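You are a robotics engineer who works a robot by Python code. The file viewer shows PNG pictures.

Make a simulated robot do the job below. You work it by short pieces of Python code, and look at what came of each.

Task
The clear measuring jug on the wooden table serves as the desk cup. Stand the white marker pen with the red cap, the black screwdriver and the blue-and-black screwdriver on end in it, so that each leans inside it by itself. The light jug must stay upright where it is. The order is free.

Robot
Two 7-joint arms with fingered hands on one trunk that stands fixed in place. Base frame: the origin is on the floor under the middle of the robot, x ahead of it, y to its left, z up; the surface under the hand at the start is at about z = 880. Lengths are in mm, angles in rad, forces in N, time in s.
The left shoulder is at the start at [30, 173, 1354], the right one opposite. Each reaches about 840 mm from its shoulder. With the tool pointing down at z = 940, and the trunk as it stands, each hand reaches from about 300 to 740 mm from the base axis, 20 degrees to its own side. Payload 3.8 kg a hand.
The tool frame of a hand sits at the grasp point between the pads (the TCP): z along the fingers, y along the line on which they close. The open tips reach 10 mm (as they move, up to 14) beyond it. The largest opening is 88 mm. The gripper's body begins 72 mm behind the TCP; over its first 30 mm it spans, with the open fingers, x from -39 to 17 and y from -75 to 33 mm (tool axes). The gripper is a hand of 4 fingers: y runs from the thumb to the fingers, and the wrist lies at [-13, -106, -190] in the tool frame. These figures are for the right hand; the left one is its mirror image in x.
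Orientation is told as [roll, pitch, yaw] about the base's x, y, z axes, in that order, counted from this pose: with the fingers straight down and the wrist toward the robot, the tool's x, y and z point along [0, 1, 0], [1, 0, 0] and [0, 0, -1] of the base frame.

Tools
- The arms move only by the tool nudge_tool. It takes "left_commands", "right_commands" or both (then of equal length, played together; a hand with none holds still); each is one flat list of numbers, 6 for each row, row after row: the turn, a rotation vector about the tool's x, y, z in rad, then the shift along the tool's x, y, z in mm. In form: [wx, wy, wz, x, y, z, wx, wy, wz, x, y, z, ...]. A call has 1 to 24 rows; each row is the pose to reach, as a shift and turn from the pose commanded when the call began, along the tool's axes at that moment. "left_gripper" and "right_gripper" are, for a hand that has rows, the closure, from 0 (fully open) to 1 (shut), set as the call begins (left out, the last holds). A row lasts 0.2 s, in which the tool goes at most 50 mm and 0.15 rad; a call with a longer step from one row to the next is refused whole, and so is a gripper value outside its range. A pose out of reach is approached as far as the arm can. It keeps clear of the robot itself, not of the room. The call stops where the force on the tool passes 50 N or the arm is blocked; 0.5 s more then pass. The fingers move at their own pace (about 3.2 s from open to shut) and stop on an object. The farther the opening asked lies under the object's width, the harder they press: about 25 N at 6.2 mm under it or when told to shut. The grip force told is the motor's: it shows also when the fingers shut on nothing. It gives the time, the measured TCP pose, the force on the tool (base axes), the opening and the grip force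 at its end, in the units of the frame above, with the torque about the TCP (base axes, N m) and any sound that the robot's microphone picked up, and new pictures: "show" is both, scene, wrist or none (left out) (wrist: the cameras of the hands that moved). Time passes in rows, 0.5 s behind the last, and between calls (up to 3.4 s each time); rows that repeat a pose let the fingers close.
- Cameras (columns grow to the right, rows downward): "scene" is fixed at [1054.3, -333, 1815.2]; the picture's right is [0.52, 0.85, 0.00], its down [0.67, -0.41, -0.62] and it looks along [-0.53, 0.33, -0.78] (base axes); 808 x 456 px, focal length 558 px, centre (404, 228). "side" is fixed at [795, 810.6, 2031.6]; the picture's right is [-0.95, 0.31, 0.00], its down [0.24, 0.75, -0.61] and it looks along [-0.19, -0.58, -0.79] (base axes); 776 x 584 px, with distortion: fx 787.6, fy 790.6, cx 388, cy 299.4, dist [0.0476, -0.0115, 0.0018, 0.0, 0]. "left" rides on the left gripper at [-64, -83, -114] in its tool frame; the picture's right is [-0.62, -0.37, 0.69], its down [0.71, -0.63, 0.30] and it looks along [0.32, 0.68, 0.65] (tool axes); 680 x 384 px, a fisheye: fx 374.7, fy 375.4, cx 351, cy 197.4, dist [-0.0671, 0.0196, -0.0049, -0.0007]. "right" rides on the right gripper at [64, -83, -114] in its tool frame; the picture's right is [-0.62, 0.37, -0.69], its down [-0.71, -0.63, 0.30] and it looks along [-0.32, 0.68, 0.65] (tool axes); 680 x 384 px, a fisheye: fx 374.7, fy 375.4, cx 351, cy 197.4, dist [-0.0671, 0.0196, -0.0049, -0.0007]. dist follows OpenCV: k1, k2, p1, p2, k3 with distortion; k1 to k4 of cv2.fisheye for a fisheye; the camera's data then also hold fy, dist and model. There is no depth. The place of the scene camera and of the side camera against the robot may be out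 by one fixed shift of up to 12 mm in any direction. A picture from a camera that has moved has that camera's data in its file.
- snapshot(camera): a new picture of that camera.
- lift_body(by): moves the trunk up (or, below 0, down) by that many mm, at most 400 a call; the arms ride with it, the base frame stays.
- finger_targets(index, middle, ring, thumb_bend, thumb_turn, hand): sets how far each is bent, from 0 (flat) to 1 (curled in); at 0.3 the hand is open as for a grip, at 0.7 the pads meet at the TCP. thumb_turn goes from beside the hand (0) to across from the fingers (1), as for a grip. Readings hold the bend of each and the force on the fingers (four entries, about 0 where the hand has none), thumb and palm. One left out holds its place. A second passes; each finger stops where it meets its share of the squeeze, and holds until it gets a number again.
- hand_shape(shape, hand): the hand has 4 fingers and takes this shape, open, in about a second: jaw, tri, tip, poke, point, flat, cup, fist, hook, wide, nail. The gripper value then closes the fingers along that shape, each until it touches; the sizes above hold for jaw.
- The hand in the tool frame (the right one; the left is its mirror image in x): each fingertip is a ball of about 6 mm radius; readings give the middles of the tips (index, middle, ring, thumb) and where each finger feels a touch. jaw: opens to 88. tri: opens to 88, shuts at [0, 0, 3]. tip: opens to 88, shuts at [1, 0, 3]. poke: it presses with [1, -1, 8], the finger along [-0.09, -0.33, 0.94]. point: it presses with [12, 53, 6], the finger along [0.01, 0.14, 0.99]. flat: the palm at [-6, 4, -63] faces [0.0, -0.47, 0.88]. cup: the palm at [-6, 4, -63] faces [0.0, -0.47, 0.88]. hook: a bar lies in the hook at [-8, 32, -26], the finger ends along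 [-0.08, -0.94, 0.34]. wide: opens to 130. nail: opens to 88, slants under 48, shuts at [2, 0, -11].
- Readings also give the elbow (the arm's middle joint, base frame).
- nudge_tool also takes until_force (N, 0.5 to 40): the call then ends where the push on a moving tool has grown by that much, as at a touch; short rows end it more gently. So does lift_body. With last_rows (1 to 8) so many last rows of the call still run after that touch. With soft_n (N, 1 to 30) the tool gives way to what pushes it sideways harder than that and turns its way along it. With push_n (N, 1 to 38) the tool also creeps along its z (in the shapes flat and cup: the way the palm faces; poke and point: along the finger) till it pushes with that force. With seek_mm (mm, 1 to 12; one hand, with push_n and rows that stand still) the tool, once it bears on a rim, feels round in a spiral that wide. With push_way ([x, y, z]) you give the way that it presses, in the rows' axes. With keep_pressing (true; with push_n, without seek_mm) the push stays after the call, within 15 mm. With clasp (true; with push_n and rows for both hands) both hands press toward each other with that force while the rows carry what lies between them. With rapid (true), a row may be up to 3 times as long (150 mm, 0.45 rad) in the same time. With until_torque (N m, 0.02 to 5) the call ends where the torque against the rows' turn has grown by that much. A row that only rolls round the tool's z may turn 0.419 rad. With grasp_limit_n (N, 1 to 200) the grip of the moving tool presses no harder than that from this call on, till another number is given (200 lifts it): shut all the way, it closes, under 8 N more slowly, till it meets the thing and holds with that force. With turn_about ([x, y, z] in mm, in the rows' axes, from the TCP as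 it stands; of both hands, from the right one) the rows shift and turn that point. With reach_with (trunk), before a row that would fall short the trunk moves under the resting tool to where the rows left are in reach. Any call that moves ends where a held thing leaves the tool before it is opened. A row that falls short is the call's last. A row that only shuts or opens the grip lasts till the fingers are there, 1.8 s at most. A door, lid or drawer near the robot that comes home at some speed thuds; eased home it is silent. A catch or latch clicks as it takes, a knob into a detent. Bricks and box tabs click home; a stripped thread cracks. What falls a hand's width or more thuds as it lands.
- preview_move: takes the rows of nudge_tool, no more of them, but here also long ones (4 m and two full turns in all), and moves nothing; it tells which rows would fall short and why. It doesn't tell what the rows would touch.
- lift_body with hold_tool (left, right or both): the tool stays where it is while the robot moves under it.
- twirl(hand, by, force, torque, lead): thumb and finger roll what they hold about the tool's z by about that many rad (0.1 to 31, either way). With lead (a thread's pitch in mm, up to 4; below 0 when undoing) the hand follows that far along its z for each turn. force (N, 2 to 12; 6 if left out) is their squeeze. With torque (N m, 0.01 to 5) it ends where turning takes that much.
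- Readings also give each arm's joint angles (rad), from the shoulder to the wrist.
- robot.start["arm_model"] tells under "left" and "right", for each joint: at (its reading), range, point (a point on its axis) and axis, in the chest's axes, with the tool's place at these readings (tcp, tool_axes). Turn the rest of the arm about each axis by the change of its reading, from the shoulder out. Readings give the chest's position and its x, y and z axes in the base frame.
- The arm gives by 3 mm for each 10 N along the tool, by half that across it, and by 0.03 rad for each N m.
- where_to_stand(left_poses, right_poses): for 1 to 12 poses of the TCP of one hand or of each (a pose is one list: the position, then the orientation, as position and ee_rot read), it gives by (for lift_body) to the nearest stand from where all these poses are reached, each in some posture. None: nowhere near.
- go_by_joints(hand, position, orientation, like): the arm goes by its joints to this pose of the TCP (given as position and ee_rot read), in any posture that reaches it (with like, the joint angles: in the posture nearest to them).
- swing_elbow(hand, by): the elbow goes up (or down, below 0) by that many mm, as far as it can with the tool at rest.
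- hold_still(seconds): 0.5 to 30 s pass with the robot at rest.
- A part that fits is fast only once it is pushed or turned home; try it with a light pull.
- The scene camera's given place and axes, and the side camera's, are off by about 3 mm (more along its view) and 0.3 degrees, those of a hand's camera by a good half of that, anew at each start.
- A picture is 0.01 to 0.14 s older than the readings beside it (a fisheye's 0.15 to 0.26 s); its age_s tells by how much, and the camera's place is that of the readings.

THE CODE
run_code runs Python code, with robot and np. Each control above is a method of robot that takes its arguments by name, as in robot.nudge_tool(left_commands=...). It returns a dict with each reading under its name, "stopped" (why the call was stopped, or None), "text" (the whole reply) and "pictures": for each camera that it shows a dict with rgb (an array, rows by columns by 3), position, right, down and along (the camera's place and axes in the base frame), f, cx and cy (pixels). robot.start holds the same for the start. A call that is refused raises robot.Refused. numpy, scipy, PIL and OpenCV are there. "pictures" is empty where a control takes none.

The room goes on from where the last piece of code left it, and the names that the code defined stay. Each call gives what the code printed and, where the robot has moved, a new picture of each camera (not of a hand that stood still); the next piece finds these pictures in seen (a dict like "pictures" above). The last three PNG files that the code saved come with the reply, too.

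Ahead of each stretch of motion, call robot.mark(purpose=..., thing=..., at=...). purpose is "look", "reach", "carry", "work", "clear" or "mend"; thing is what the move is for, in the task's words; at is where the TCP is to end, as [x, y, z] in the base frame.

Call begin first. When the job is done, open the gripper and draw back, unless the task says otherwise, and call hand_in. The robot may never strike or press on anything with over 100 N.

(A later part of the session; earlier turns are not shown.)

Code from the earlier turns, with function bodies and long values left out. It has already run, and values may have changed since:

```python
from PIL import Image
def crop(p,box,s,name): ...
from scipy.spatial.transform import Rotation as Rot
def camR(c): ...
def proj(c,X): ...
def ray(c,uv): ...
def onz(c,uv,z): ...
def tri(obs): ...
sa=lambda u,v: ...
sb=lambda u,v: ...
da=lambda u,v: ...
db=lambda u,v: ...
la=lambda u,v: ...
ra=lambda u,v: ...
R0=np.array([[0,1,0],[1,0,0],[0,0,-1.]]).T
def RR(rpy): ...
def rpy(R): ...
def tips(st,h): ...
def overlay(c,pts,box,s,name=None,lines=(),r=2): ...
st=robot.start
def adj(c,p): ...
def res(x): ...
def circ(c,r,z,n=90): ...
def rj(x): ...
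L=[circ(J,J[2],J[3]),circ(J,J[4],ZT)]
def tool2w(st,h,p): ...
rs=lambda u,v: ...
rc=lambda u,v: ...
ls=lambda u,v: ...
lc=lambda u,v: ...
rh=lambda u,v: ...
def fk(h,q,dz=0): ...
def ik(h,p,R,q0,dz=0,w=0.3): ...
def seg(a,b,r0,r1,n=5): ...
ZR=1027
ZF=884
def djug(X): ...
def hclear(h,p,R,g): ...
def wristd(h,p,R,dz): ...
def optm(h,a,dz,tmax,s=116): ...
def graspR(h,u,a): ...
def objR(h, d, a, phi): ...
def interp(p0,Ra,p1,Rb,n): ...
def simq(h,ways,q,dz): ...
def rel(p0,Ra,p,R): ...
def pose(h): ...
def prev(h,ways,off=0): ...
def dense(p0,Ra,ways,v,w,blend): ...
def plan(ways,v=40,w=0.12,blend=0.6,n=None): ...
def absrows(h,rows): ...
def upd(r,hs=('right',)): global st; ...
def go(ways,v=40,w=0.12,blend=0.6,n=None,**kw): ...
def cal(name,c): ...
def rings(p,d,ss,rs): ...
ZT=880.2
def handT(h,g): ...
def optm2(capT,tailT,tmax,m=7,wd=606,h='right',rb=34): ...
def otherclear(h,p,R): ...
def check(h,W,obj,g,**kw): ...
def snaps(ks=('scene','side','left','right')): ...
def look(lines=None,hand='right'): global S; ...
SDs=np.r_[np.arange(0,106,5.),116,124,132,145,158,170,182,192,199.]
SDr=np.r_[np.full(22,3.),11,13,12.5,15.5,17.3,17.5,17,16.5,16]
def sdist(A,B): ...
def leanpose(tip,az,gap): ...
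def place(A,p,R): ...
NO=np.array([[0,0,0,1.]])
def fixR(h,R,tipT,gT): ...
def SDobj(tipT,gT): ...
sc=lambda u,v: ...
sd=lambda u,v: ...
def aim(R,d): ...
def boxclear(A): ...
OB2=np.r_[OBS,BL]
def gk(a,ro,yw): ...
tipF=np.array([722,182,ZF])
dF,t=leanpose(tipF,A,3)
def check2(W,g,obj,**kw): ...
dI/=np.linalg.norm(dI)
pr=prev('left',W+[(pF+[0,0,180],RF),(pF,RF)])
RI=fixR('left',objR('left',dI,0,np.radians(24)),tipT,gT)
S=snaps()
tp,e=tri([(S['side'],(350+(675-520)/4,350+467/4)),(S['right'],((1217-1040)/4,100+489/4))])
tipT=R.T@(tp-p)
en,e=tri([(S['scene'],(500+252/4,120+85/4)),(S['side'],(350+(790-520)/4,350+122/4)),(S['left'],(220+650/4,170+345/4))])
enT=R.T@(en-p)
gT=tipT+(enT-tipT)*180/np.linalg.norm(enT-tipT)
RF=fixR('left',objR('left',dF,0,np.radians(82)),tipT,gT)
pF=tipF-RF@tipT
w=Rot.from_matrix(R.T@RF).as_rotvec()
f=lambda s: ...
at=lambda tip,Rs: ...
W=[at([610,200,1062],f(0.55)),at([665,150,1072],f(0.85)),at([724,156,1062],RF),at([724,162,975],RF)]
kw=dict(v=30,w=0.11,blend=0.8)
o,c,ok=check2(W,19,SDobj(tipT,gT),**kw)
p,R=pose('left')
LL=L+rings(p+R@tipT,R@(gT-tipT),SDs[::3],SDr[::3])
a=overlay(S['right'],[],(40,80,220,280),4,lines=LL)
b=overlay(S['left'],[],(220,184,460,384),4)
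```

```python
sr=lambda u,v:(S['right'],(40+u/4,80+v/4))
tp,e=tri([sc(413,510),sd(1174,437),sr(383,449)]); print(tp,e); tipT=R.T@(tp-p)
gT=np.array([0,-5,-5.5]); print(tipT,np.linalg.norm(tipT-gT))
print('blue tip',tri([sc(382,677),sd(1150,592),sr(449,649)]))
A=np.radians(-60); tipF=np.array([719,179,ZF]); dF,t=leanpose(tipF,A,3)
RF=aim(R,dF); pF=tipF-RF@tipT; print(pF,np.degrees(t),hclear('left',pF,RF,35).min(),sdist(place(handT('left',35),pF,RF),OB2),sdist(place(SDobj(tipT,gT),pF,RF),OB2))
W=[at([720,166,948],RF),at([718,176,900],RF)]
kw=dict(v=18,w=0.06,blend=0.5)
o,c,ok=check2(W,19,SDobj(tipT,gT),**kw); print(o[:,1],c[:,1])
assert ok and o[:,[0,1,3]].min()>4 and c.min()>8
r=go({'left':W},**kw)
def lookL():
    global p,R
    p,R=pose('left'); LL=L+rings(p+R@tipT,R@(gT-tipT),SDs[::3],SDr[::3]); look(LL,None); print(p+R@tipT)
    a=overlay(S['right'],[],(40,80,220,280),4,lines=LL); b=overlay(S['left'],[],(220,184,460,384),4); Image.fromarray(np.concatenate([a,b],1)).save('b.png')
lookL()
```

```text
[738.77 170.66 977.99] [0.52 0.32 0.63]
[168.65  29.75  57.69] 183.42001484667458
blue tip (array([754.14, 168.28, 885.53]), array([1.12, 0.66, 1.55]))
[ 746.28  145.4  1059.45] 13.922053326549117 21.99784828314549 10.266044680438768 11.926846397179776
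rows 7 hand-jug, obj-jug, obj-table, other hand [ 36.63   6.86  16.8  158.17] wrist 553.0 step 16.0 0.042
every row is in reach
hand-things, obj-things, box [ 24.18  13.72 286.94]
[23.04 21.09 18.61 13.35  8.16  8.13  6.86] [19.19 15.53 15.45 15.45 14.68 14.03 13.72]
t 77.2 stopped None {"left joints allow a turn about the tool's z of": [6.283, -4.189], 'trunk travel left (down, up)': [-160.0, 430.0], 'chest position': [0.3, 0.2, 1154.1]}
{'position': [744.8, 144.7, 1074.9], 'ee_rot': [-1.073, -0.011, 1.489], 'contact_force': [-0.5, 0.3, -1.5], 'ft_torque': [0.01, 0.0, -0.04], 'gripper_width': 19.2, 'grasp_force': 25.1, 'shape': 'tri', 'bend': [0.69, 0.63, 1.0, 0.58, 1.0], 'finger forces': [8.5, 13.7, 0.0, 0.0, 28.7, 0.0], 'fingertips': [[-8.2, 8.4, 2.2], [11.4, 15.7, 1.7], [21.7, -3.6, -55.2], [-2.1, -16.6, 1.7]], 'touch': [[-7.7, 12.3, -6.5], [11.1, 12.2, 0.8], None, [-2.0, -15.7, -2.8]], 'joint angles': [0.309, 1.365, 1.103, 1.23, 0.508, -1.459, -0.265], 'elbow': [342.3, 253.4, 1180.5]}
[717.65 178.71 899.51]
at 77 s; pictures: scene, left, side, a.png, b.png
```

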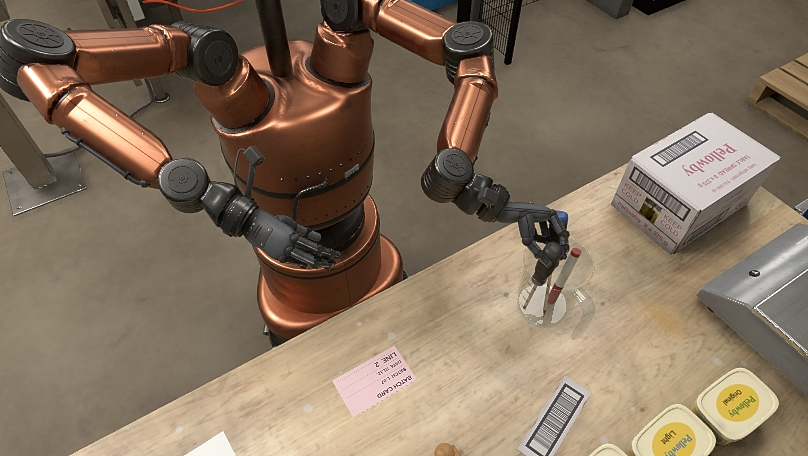

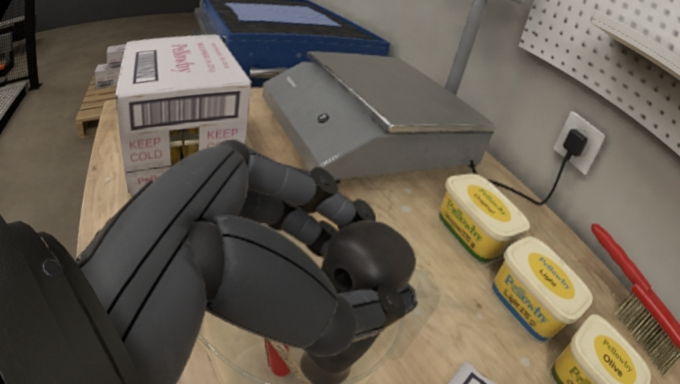

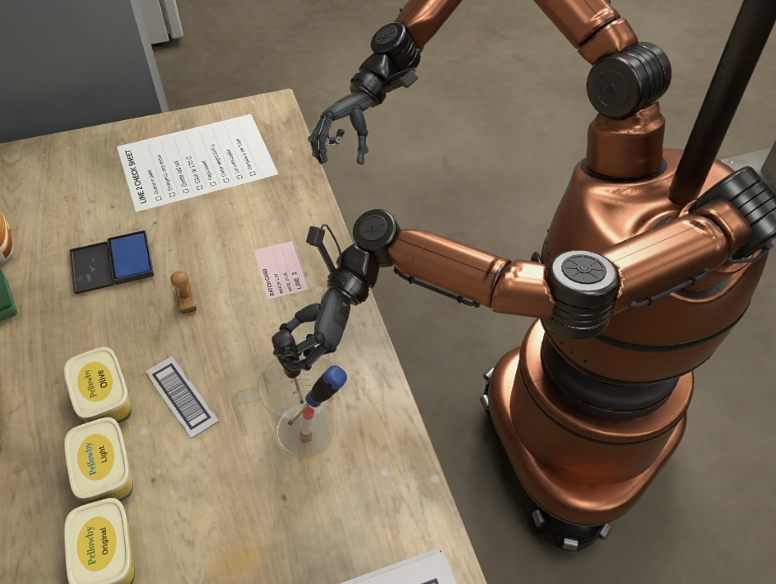

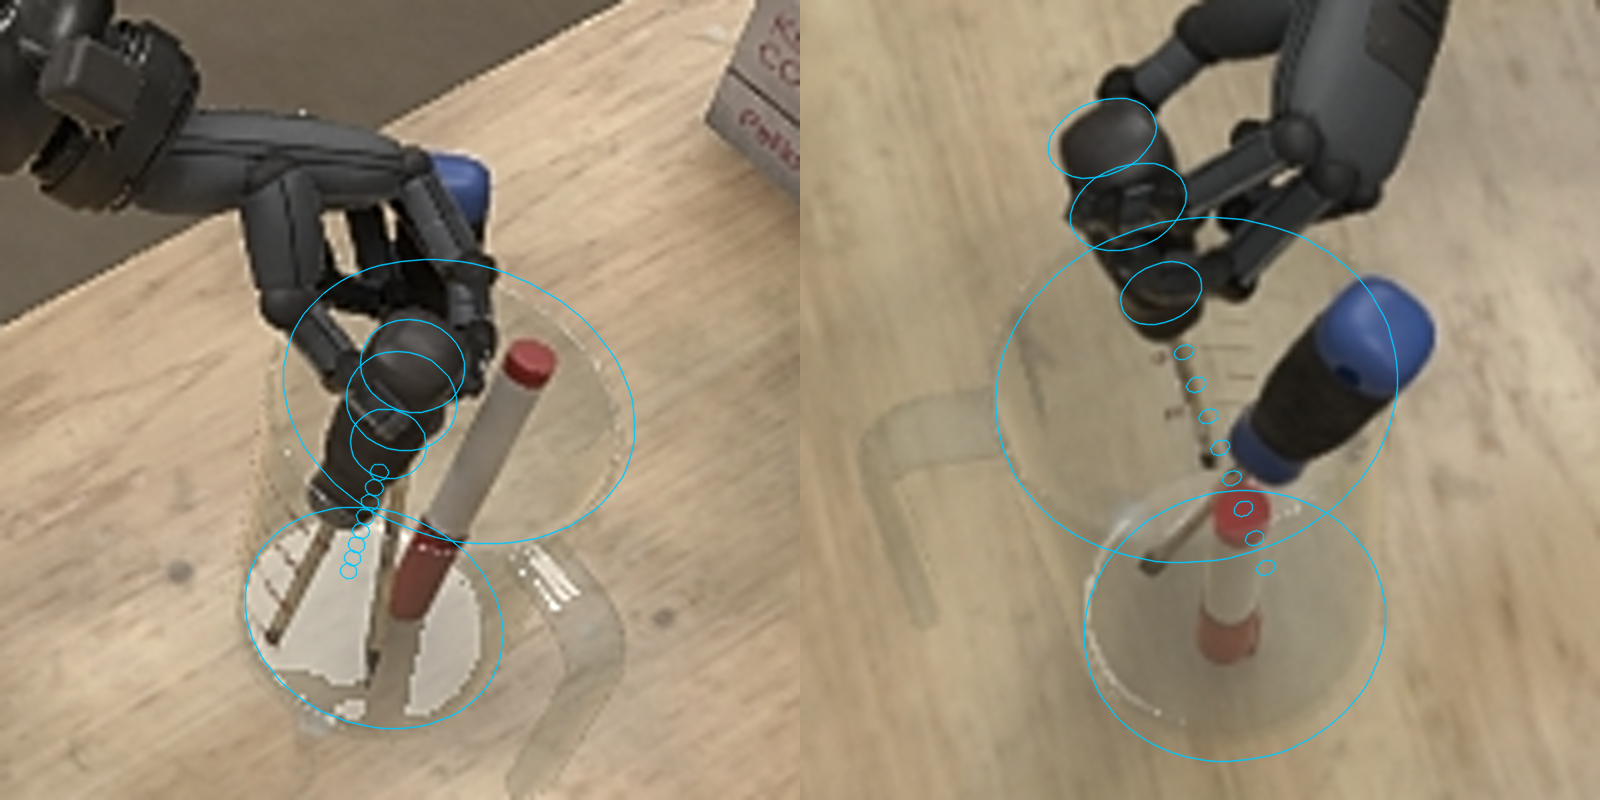

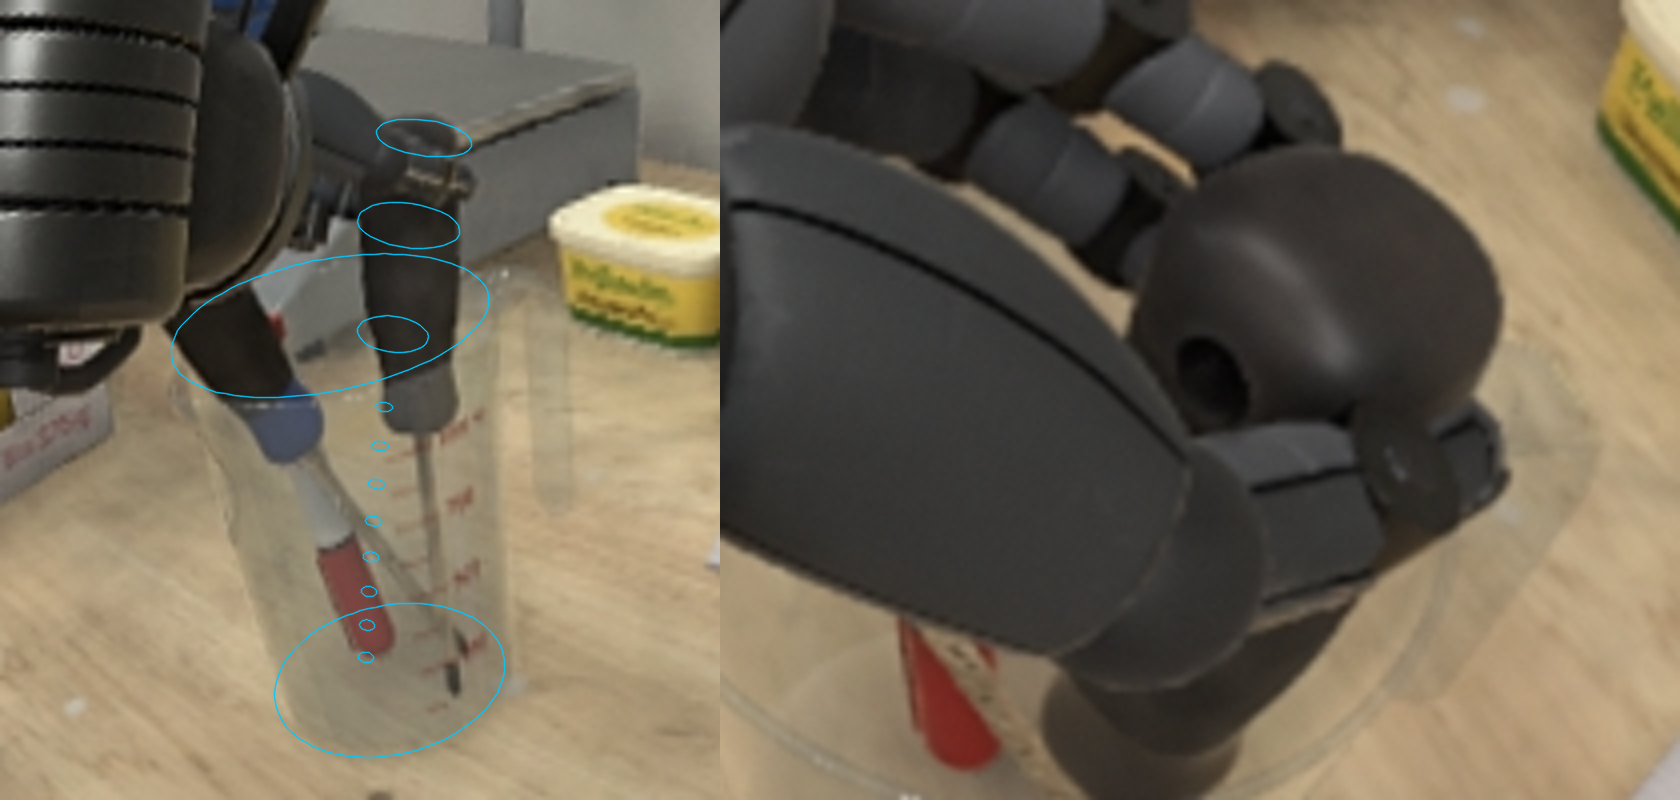

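```python
tp,e=tri([sc(270,643),sd(1209,467),sr(455,696)]); print(tp,e,R.T@(tp-p))
nk,e=tri([sc(335,510),sd(1172,322),sr(421,428)]); print(nk,e,R.T@(nk-p))
def avg(k,n=6):
    cs=[robot.snapshot(camera=k)['pictures'][k] for _ in range(n)]; c=cal(k,cs[-1]); c['rgb']=np.mean([x['rgb'] for x in cs],0).astype(np.uint8); return c
S={k:avg(k,1) for k in('scene','side','left','right')}
JC2=np.array([732.3,175.7]); L2=[circ(JC2,59.1,1026.6),circ(JC2,48.8,880.8)]
a=overlay(S['scene'],[tp],(505,200,615,345),7,lines=L2); b=overlay(S['side'],[tp],(230,320,350,465),7,lines=L2)
Image.fromarray(np.concatenate([a,b],1)).save('a.png')
overlay(S['left'],tips(st,'left'),(180,130,480,384),4,'b.png',lines=L2);
```

```text
[725.09 135.48 896.22] [0.26 1.01 1.01] [165.91 -12.77  68.66]
[731.4 139.3 995.6] [2.12 1.65 2.05] [75.78 -7.35 26.49]
at 77 s; pictures: a.png, b.png
```

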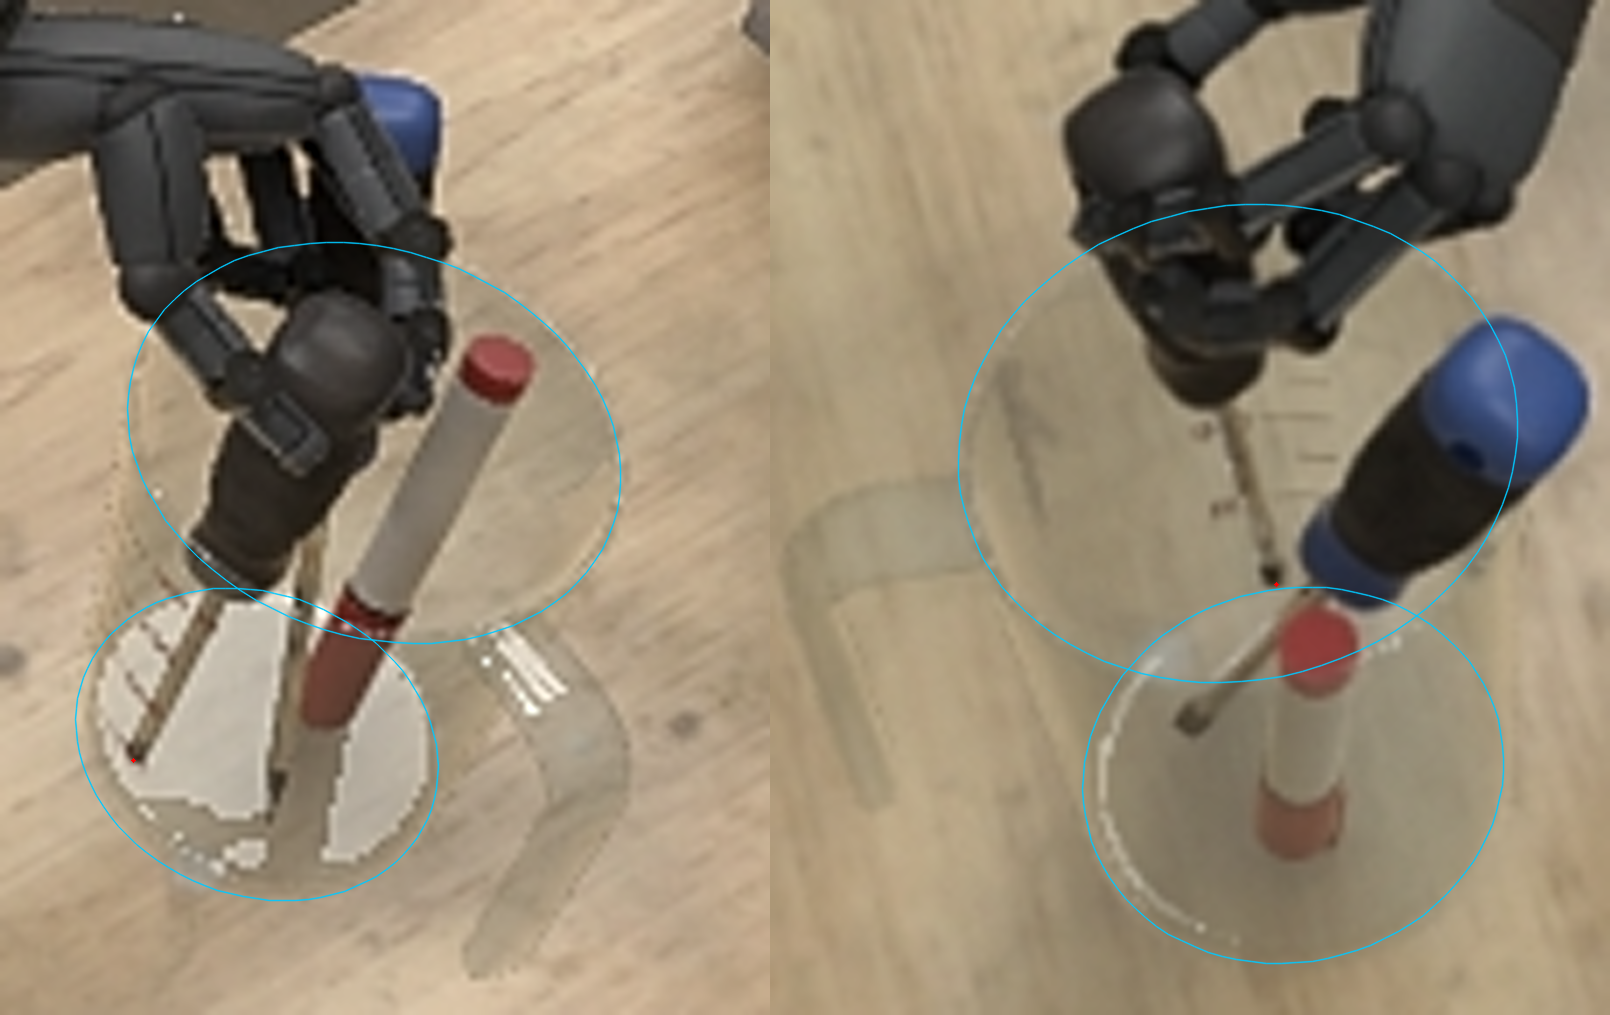

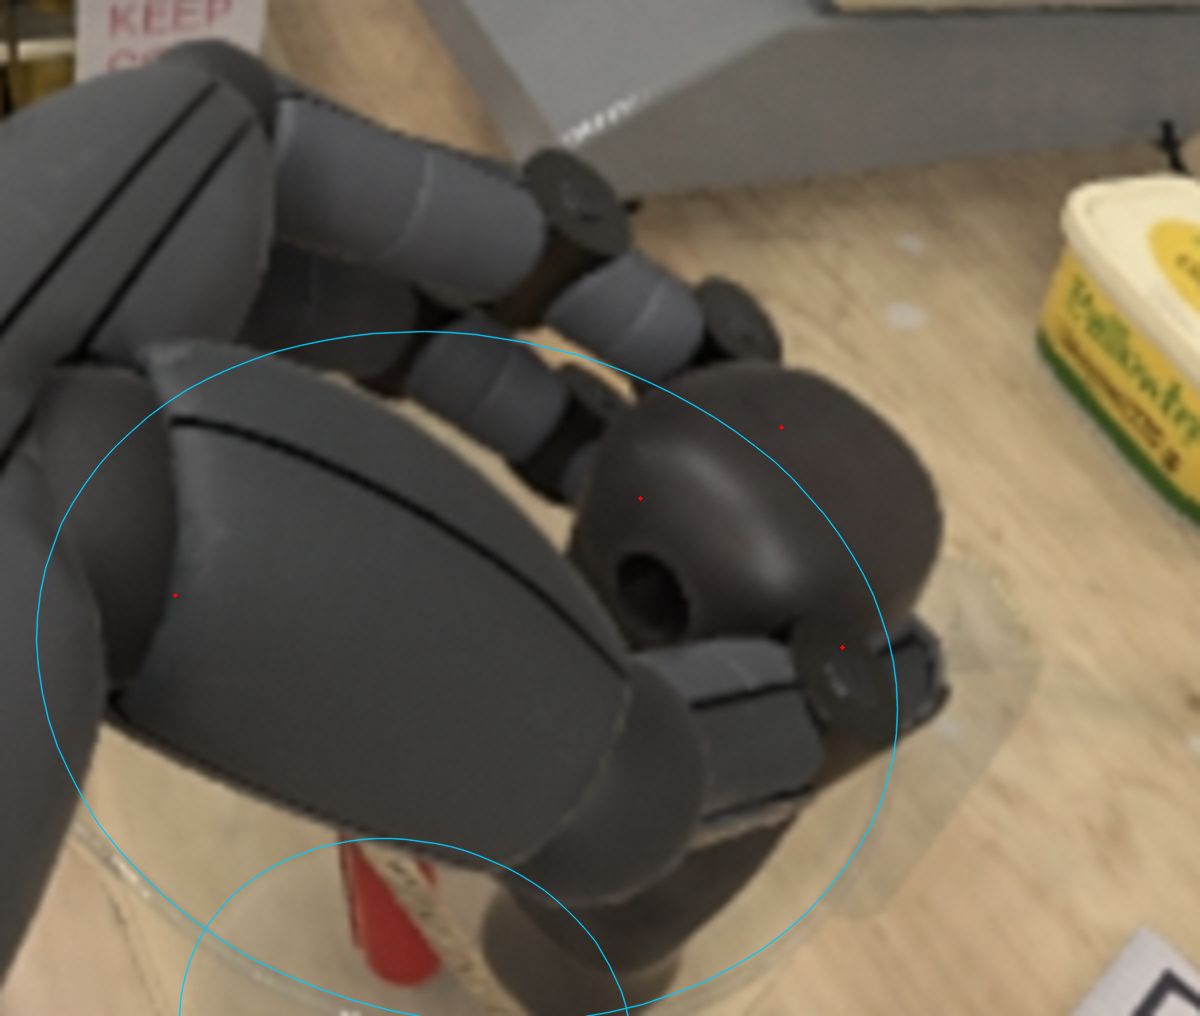

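```python
sh=np.array([1.3,-8.5]); JC=np.array([731,184.7])+sh; L=[circ(JC,59.1,1026.6),circ(JC,48.8,880.8)]
OB2=OB2+np.r_[sh,0,0]
def djug(X):
    X=np.atleast_2d(X); d=X[:,:2]-JC; r=np.hypot(d[:,0],d[:,1])
    a=np.array([47.5,ZT]);b=np.array([58.3,ZR]); q=np.c_[r,X[:,2]]
    t=np.clip((q-a)@(b-a)/((b-a)@(b-a)),0,1); D=np.linalg.norm(q-a-t[:,None]*(b-a),axis=1)-1.2
    for p0,p1,rr in [((-56,-1,ZR-5),(-68,-1,ZR-5),6),((59,0,ZR-15),(91,0,ZR-20),11)]:
        p0=np.array(p0,float)+np.r_[JC,0];p1=np.array(p1,float)+np.r_[JC,0]; t=np.clip((X-p0)@(p1-p0)/((p1-p0)@(p1-p0)),0,1)
        D=np.where(r>58,np.minimum(D,np.linalg.norm(X-p0-t[:,None]*(p1-p0),axis=1)-rr),D)
    return D
p,R=pose('left'); tipT=R.T@(tp-p); gT=np.array([0,-3,-7.])
A=np.radians(-62); tipF=np.r_[JC+[-10,0],ZF+0.5]; dF,t=leanpose(tipF,A,2.5)
RF=aim(R,dF); pF=tipF-RF@tipT; print(pF,np.degrees(t),hclear('left',pF,RF,35).min(),sdist(place(handT('left',35),pF,RF),OB2),sdist(place(SDobj(tipT,gT),pF,RF),OB2))
W=[at(tipF+[0,0,5],RF),at(tipF,RF)]
kw=dict(v=7,w=0.06,blend=0.3)
o,c,ok=check2(W,19,SDobj(tipT,gT),**kw); print(o[:,1],c[:,1])
assert ok and o[:,[0,1,3]].min()>2 and c.min()>5
robot.mark(purpose='mend',thing='black screwdriver',at=[float(x) for x in pF])
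r=go({'left':W},**kw)
lookL()
```

```text
[ 752.01  135.35 1057.27] 15.873588416077846 18.162742379814365 23.8099624730917 7.402942654454803
rows 8 hand-jug, obj-jug, obj-table, other hand [ 15.97   2.54   1.3  135.38] wrist 562.0 step 3.0 0.055
every row is in reach
hand-things, obj-things, box [ 15.91   7.3  285.27]
[5.59 8.28 7.63 6.81 6.18 5.51 3.52 2.54] [28.83 25.16 20.1  15.53 11.4   7.92  7.3   7.4 ]
t 80.0 stopped None {"left joints allow a turn about the tool's z of": [2.269, -1.222], 'trunk travel left (down, up)': [-160.0, 430.0], 'chest position': [0.3, 0.1, 1154.1]}
{'position': [753.2, 134.9, 1057.0], 'ee_rot': [-0.983, -0.284, 1.457], 'contact_force': [0.4, 0.6, 0.5], 'ft_torque': [-0.03, -0.02, 0.01], 'gripper_width': 18.4, 'grasp_force': 25.0, 'shape': 'tri', 'bend': [0.7, 0.62, 1.0, 0.6, 1.0], 'finger forces': [8.3, 12.3, 0.1, 0.1, 28.5, 0.0], 'fingertips': [[-6.5, 8.3, 2.1], [6.3, 15.3, 2.1], [21.7, -3.6, -55.2], [0.8, -16.5, 1.1]], 'touch': [[-6.0, 10.5, -6.7], [7.1, 13.3, 2.6], None, [2.4, -15.1, -1.2]], 'joint angles': [0.209, 1.415, 0.976, 1.108, 0.431, -1.484, -0.424], 'elbow': [351.4, 220.7, 1166.0]}
[722.77 175.72 884.35]
at 80 s; pictures: scene, left, side, a.png, b.png
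```

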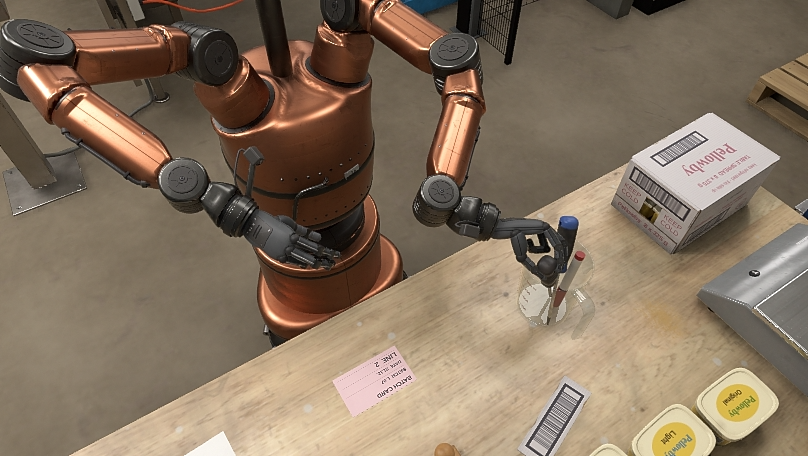

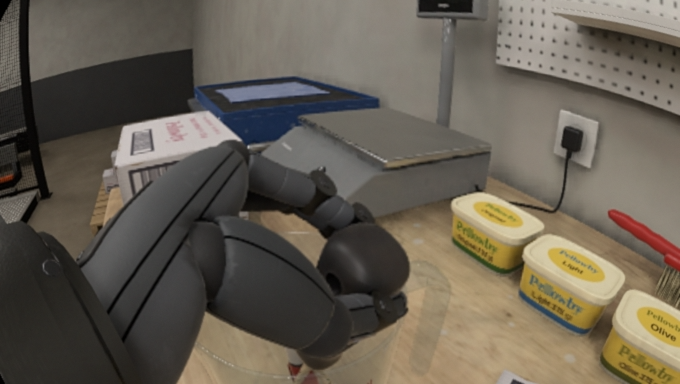

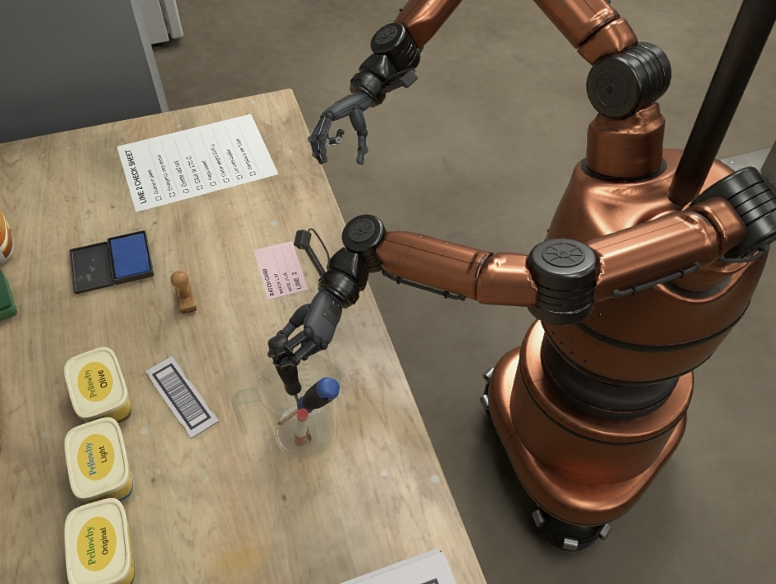

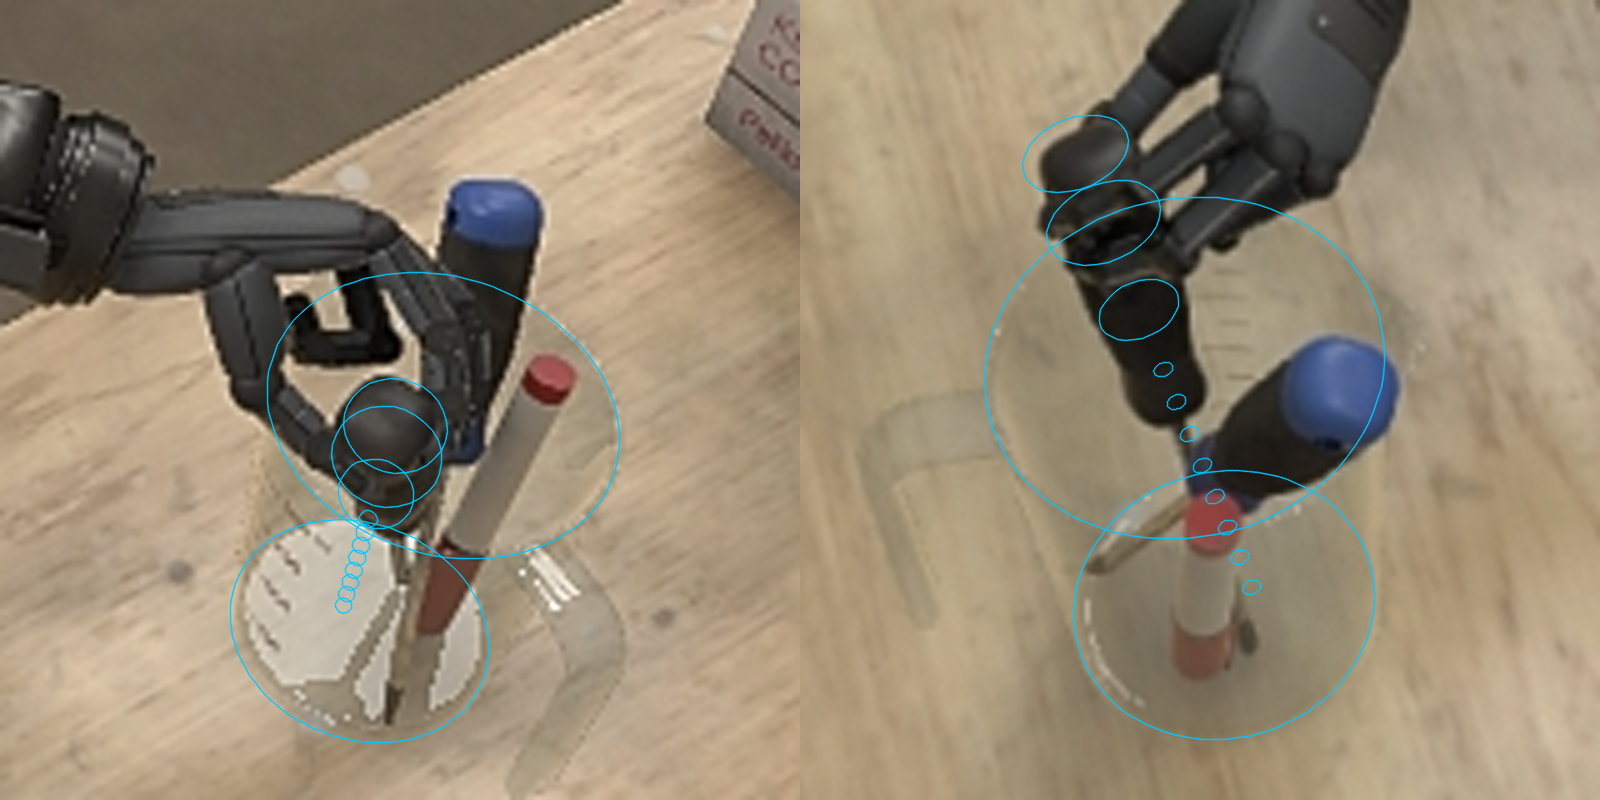

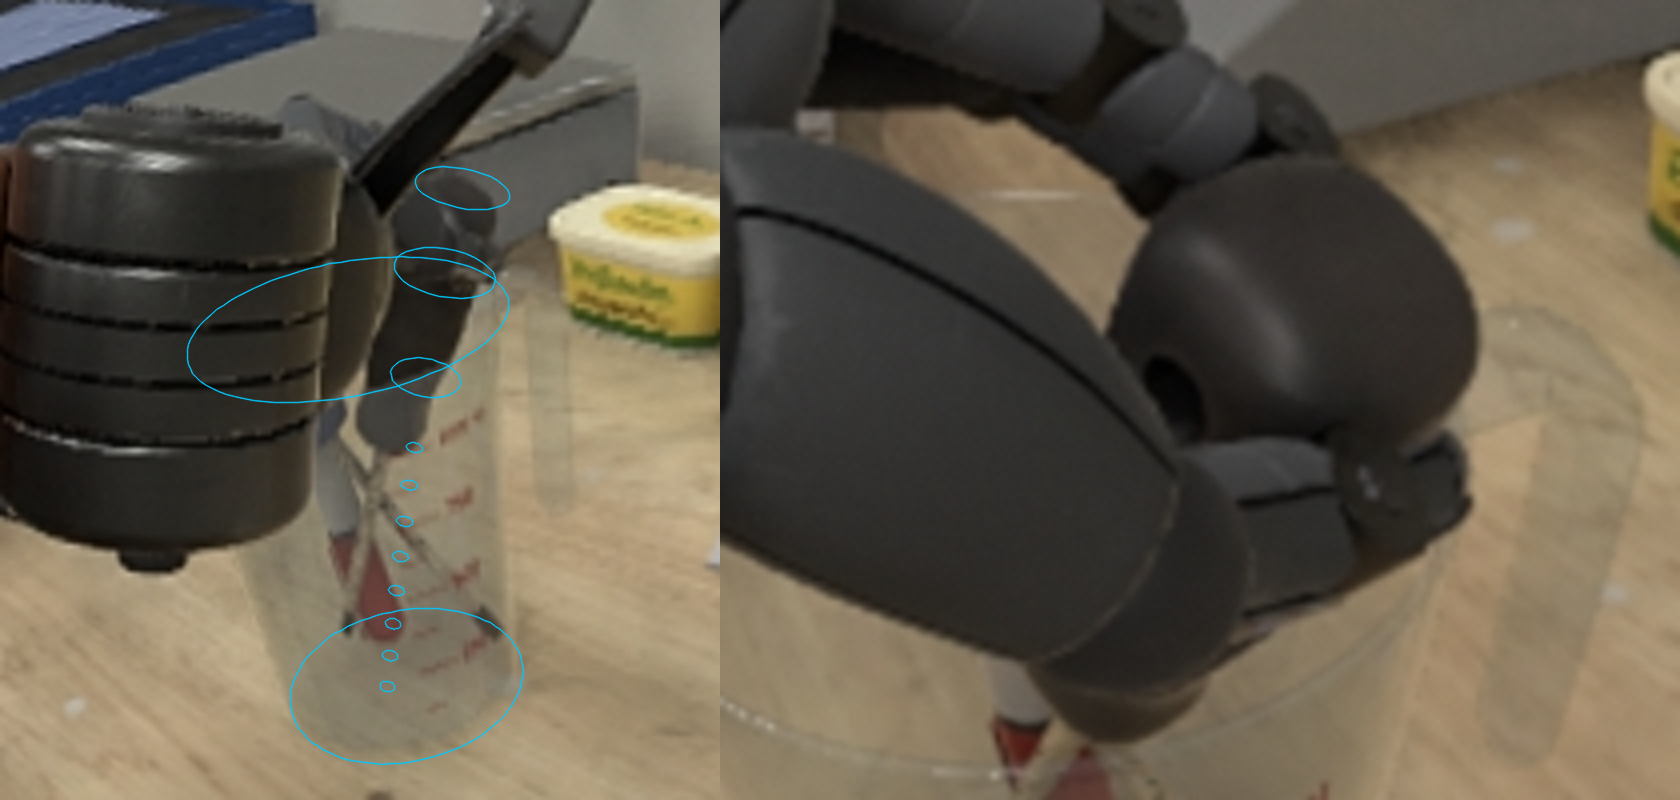

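```python
kt,e=tri([sd(1250,655),sr(345,635)]); print('black tip',kt,e)
bt,e=tri([sc(389,724),sd(1090,573),sr(498,638)]); print('blue tip',bt,e)
be,e=tri([sc(495,200),sd(1342,388)]); print('blue end',be,e)
mb,e=tri([sd(1201,657),sr(384,632)]); print('marker foot',mb,e)
mt,e=tri([sc(551,372),sd(1212,521)]); print('marker top',mt,e)
K=SDobj(kt,p+R@np.array([0,-3,-8.])); print('gap to rim',(djug(K[:,:3])-K[:,3])[-8:])
BL=SDobj(bt,be); OBS=seg(mb,mt,10,9,25); print(sdist(K,BL),sdist(K,OBS),hclear('left',p,R,37).min(),sdist(place(handT('left',37),p,R),BL))
```

```text
black tip [728.97 204.54 893.24] [1. 1.]
blue tip [770.99 156.3  886.17] [0.47 0.98 1.33]
blue end [ 693.6   223.55 1067.76] [1.12 1.12]
marker foot [744.04 197.75 888.5 ] [0.74 0.74]
marker top [ 736.69  225.1  1017.65] [0.38 0.38]
gap to rim [19.87 17.67 10.27  5.71  8.58 16.29 24.5  30.9 ]
1.8569042242386802 0.33229131156085145 19.375801331487036 27.517174158394425
at 80 s; pictures: none, as the robot has not moved
```

```python
robot.mark(purpose='carry',thing='black screwdriver',at=[float(x) for x in p+[0.5,-1,-6.5]])
r=go({'left':[(p+[0.5,-1,-6.5],R)]},n=2)
robot.mark(purpose='clear',thing='black screwdriver',at=[540,190,1160])
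r=upd(robot.nudge_tool(left_commands=[0]*6,left_gripper=0.30),['left'])
look(L,None); p,R=pose('left')
a=overlay(S['right'],[],(40,80,220,280),4,lines=L); b=overlay(S['left'],[],(220,184,460,384),4); Image.fromarray(np.concatenate([a,b],1)).save('b.png')
```

```text
t 80.8 stopped None {"left joints allow a turn about the tool's z of": [2.269, -1.222], 'trunk travel left (down, up)': [-160.0, 430.0], 'chest position': [0.1, -0.1, 1154.0]}
{'position': [753.2, 133.2, 1056.4], 'ee_rot': [-0.986, -0.29, 1.458], 'contact_force': [1.1, -1.4, 6.1], 'ft_torque': [0.12, 0.01, -0.04], 'gripper_width': 19.4, 'grasp_force': 25.0, 'shape': 'tri', 'bend': [0.7, 0.62, 1.0, 0.6, 1.0], 'finger forces': [8.6, 15.0, 0.0, 0.0, 28.5, 0.0], 'fingertips': [[-6.5, 8.3, 2.1], [8.0, 16.7, 2.5], [21.7, -3.6, -55.2], [-0.3, -16.7, 2.0]], 'touch': [[-6.3, 11.4, -6.8], [9.5, 13.6, 0.3], None, [0.4, -14.7, -3.0]], 'joint angles': [0.202, 1.422, 0.97, 1.094, 0.424, -1.478, -0.421], 'elbow': [352.0, 216.2, 1168.2]}
t 83.0 stopped None {"left joints allow a turn about the tool's z of": [2.269, -1.222], 'trunk travel left (down, up)': [-161.0, 429.0], 'chest position': [0.7, -0.5, 1154.0]}
{'position': [753.3, 133.5, 1056.8], 'ee_rot': [-0.986, -0.292, 1.456], 'contact_force': [-0.4, -0.2, -0.5], 'mean force': [0.34, -0.11, 0.08], 'ft_torque': [-0.02, 0.02, -0.01], 'gripper_width': 60.3, 'grasp_force': 0.0, 'shape': 'tri', 'bend': [0.42, 0.42, 0.95, 0.43, 0.99], 'finger forces': [0.0, 0.1, 0.0, 0.0, 0.0, 0.0], 'fingertips': [[-7.8, 37.5, 3.3], [7.5, 36.0, 3.3], [21.2, -6.2, -47.0], [0.9, -38.7, 2.8]], 'joint angles': [0.201, 1.421, 0.965, 1.098, 0.426, -1.48, -0.421], 'elbow': [352.0, 216.2, 1168.2]}
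at 83 s; pictures: scene, left, side, a.png, b.png
```

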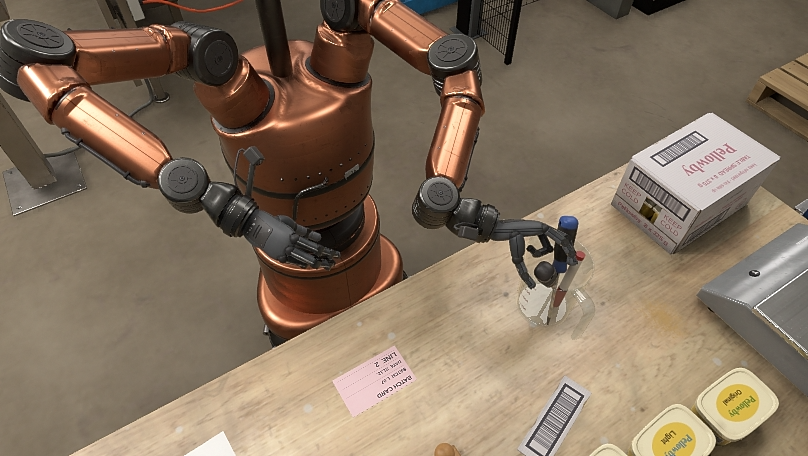

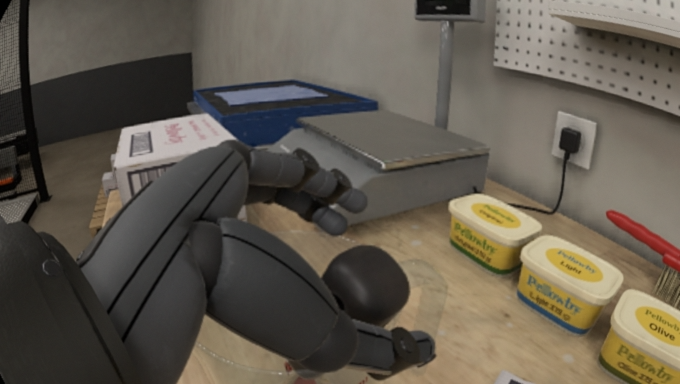

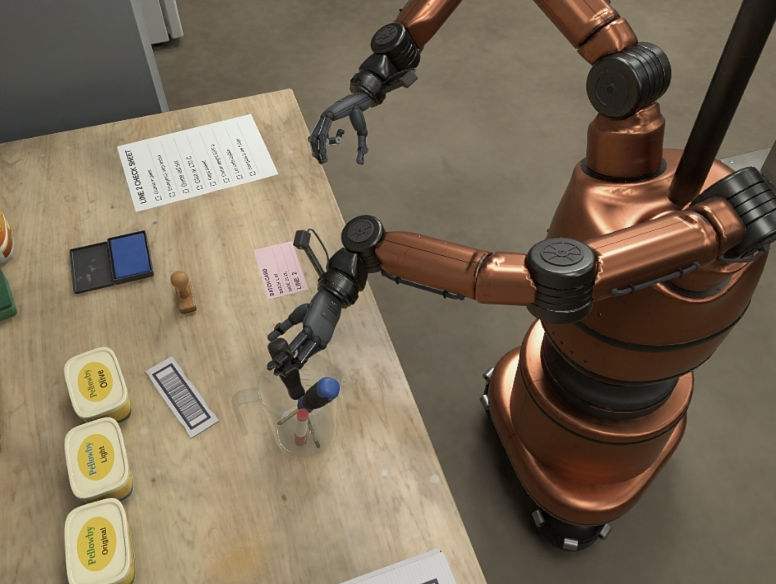

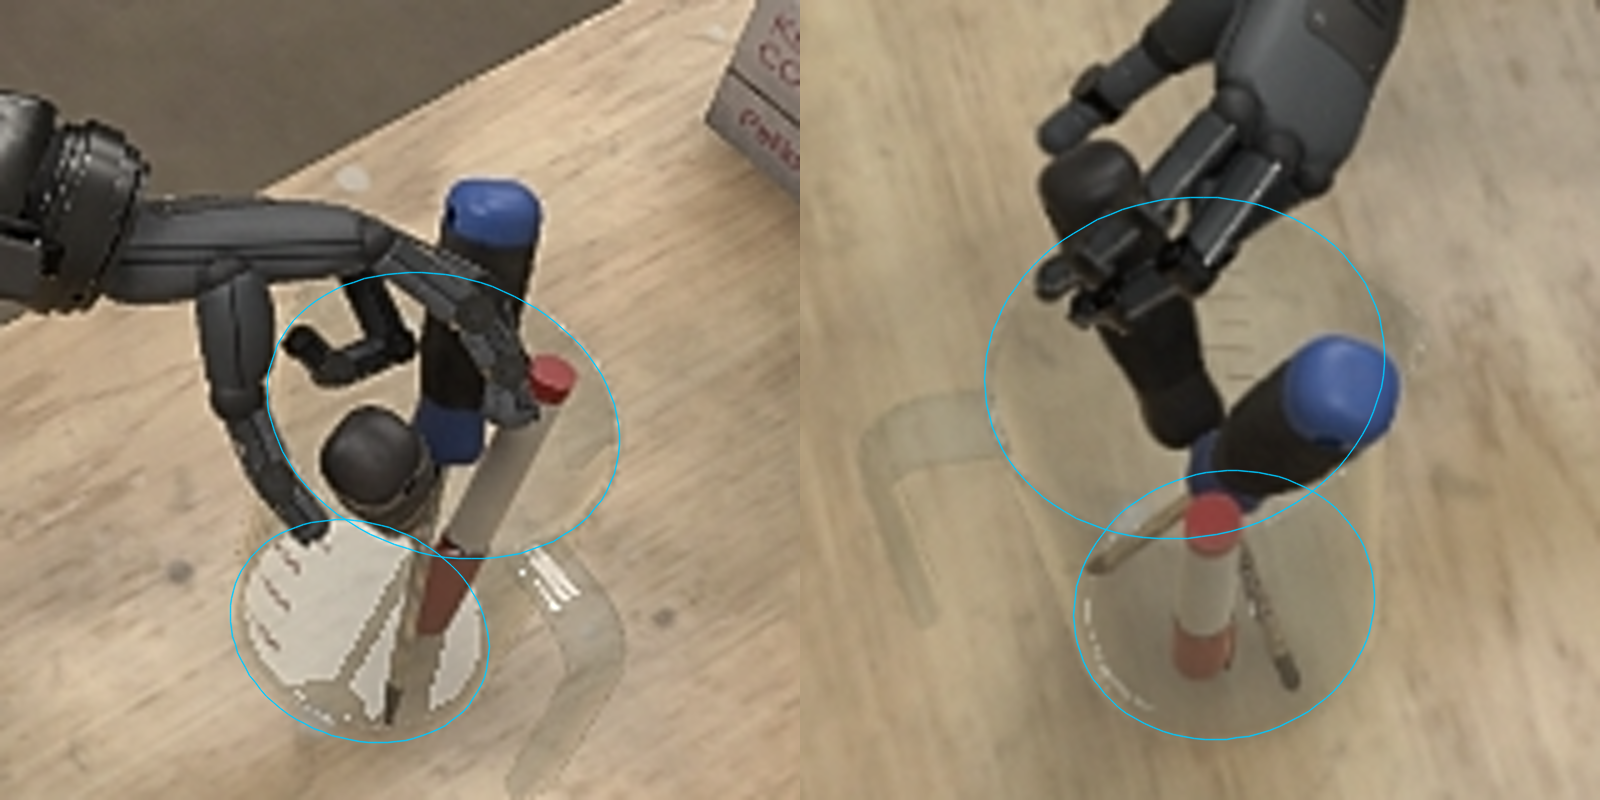

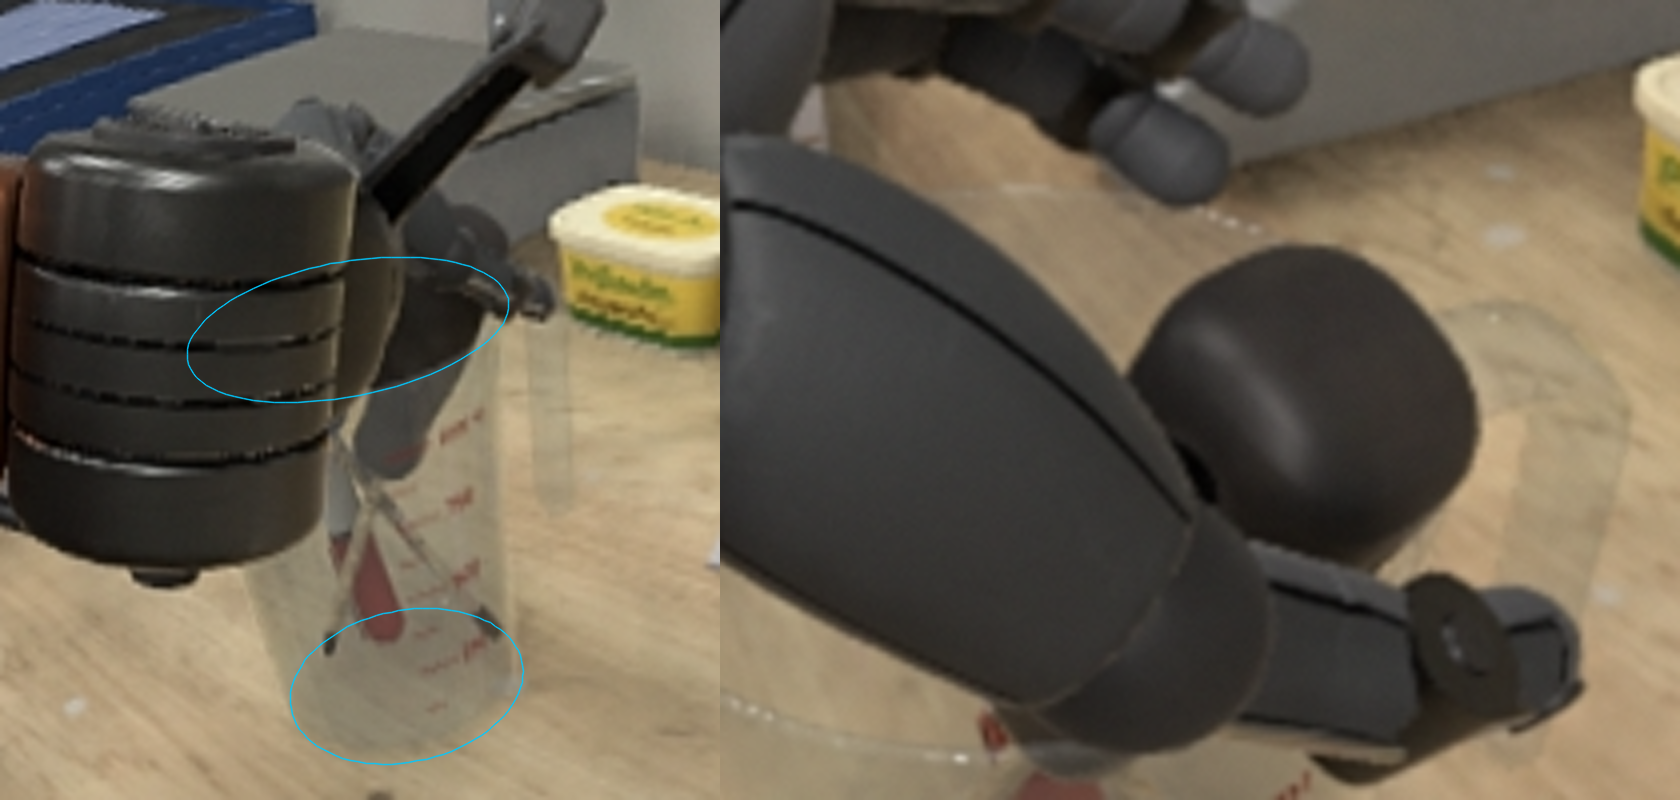

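```python
kt,e=tri([sd(1294,690),sr(327,655)]); print('black tip',kt,e)
ke,e=tri([sc(368,455),sd(1088,175),(S['left'],(220+(1320-720)/4,184+395/4))]); print('black end',ke,e,R.T@(ke-p))
K=SDobj(kt,ke)[:-2]; OB2=np.r_[K,BL,OBS]
Rr=R@Rot.from_rotvec(0.5*Rot.from_matrix(R.T@R0).as_rotvec()).as_matrix()
W=[(p+[-6,-8,28],R),(p+[-28,-16,85],R),([560,215,1190],Rr)]
kw=dict(v=28,w=0.11,blend=0.7)
o,c,ok=check2(W,38,NO,**kw); print(o[:,0],c[:,0])
assert ok and o[:,[0,3]].min()>10 and c[:,0].min()>6
r=go({'left':W},**kw)
look(L,None)
a=overlay(S['right'],[],(40,80,220,280),5); Image.fromarray(a).save('b.png')
```

```text
black tip [720.56 214.08 883.49] [1.9 1.9]
black end [ 746.19  123.07 1057.02] [1.06 0.19 0.99] [  0.38 -10.64  -6.78]
rows 13 hand-jug, obj-jug, obj-table, other hand [ 27.4   36.99 183.81 126.9 ] wrist 563.0 step 26.0 0.106
every row is in reach
hand-things, obj-things, box [ 12.61   4.89 283.61]
[ 27.4   42.38  65.62  87.05 100.08 106.64 114.04 124.44 135.1  149.89 168.58 182.65 189.75] [ 12.61  22.96  43.17  63.91  78.82  83.57  87.52  95.81 107.6  121.96 138.19 149.49 154.95]
t 86.1 stopped None {"left joints allow a turn about the tool's z of": [1.047, -5.411], 'trunk travel left (down, up)': [-161.0, 429.0], 'chest position': [0.1, -0.1, 1152.6]}
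{'position': [559.4, 216.4, 1185.5], 'ee_rot': [-0.432, -0.322, 0.679], 'contact_force': [-0.3, 0.4, -0.1], 'ft_torque': [0.03, 0.01, -0.03], 'gripper_width': 59.7, 'grasp_force': 0.1, 'shape': 'tri', 'bend': [0.42, 0.42, 0.95, 0.43, 0.99], 'finger forces': [0.0, 0.0, 0.0, 0.1, 0.0, 0.0], 'fingertips': [[-7.8, 37.5, 3.3], [6.4, 35.8, 2.3], [21.2, -6.2, -47.0], [0.9, -38.7, 2.8]], 'joint angles': [0.99, 0.677, 1.475, 2.037, 1.084, -1.15, -1.162], 'elbow': [172.8, 400.2, 1335.4]}
at 86 s; pictures: scene, left, side, a.png, b.png
```

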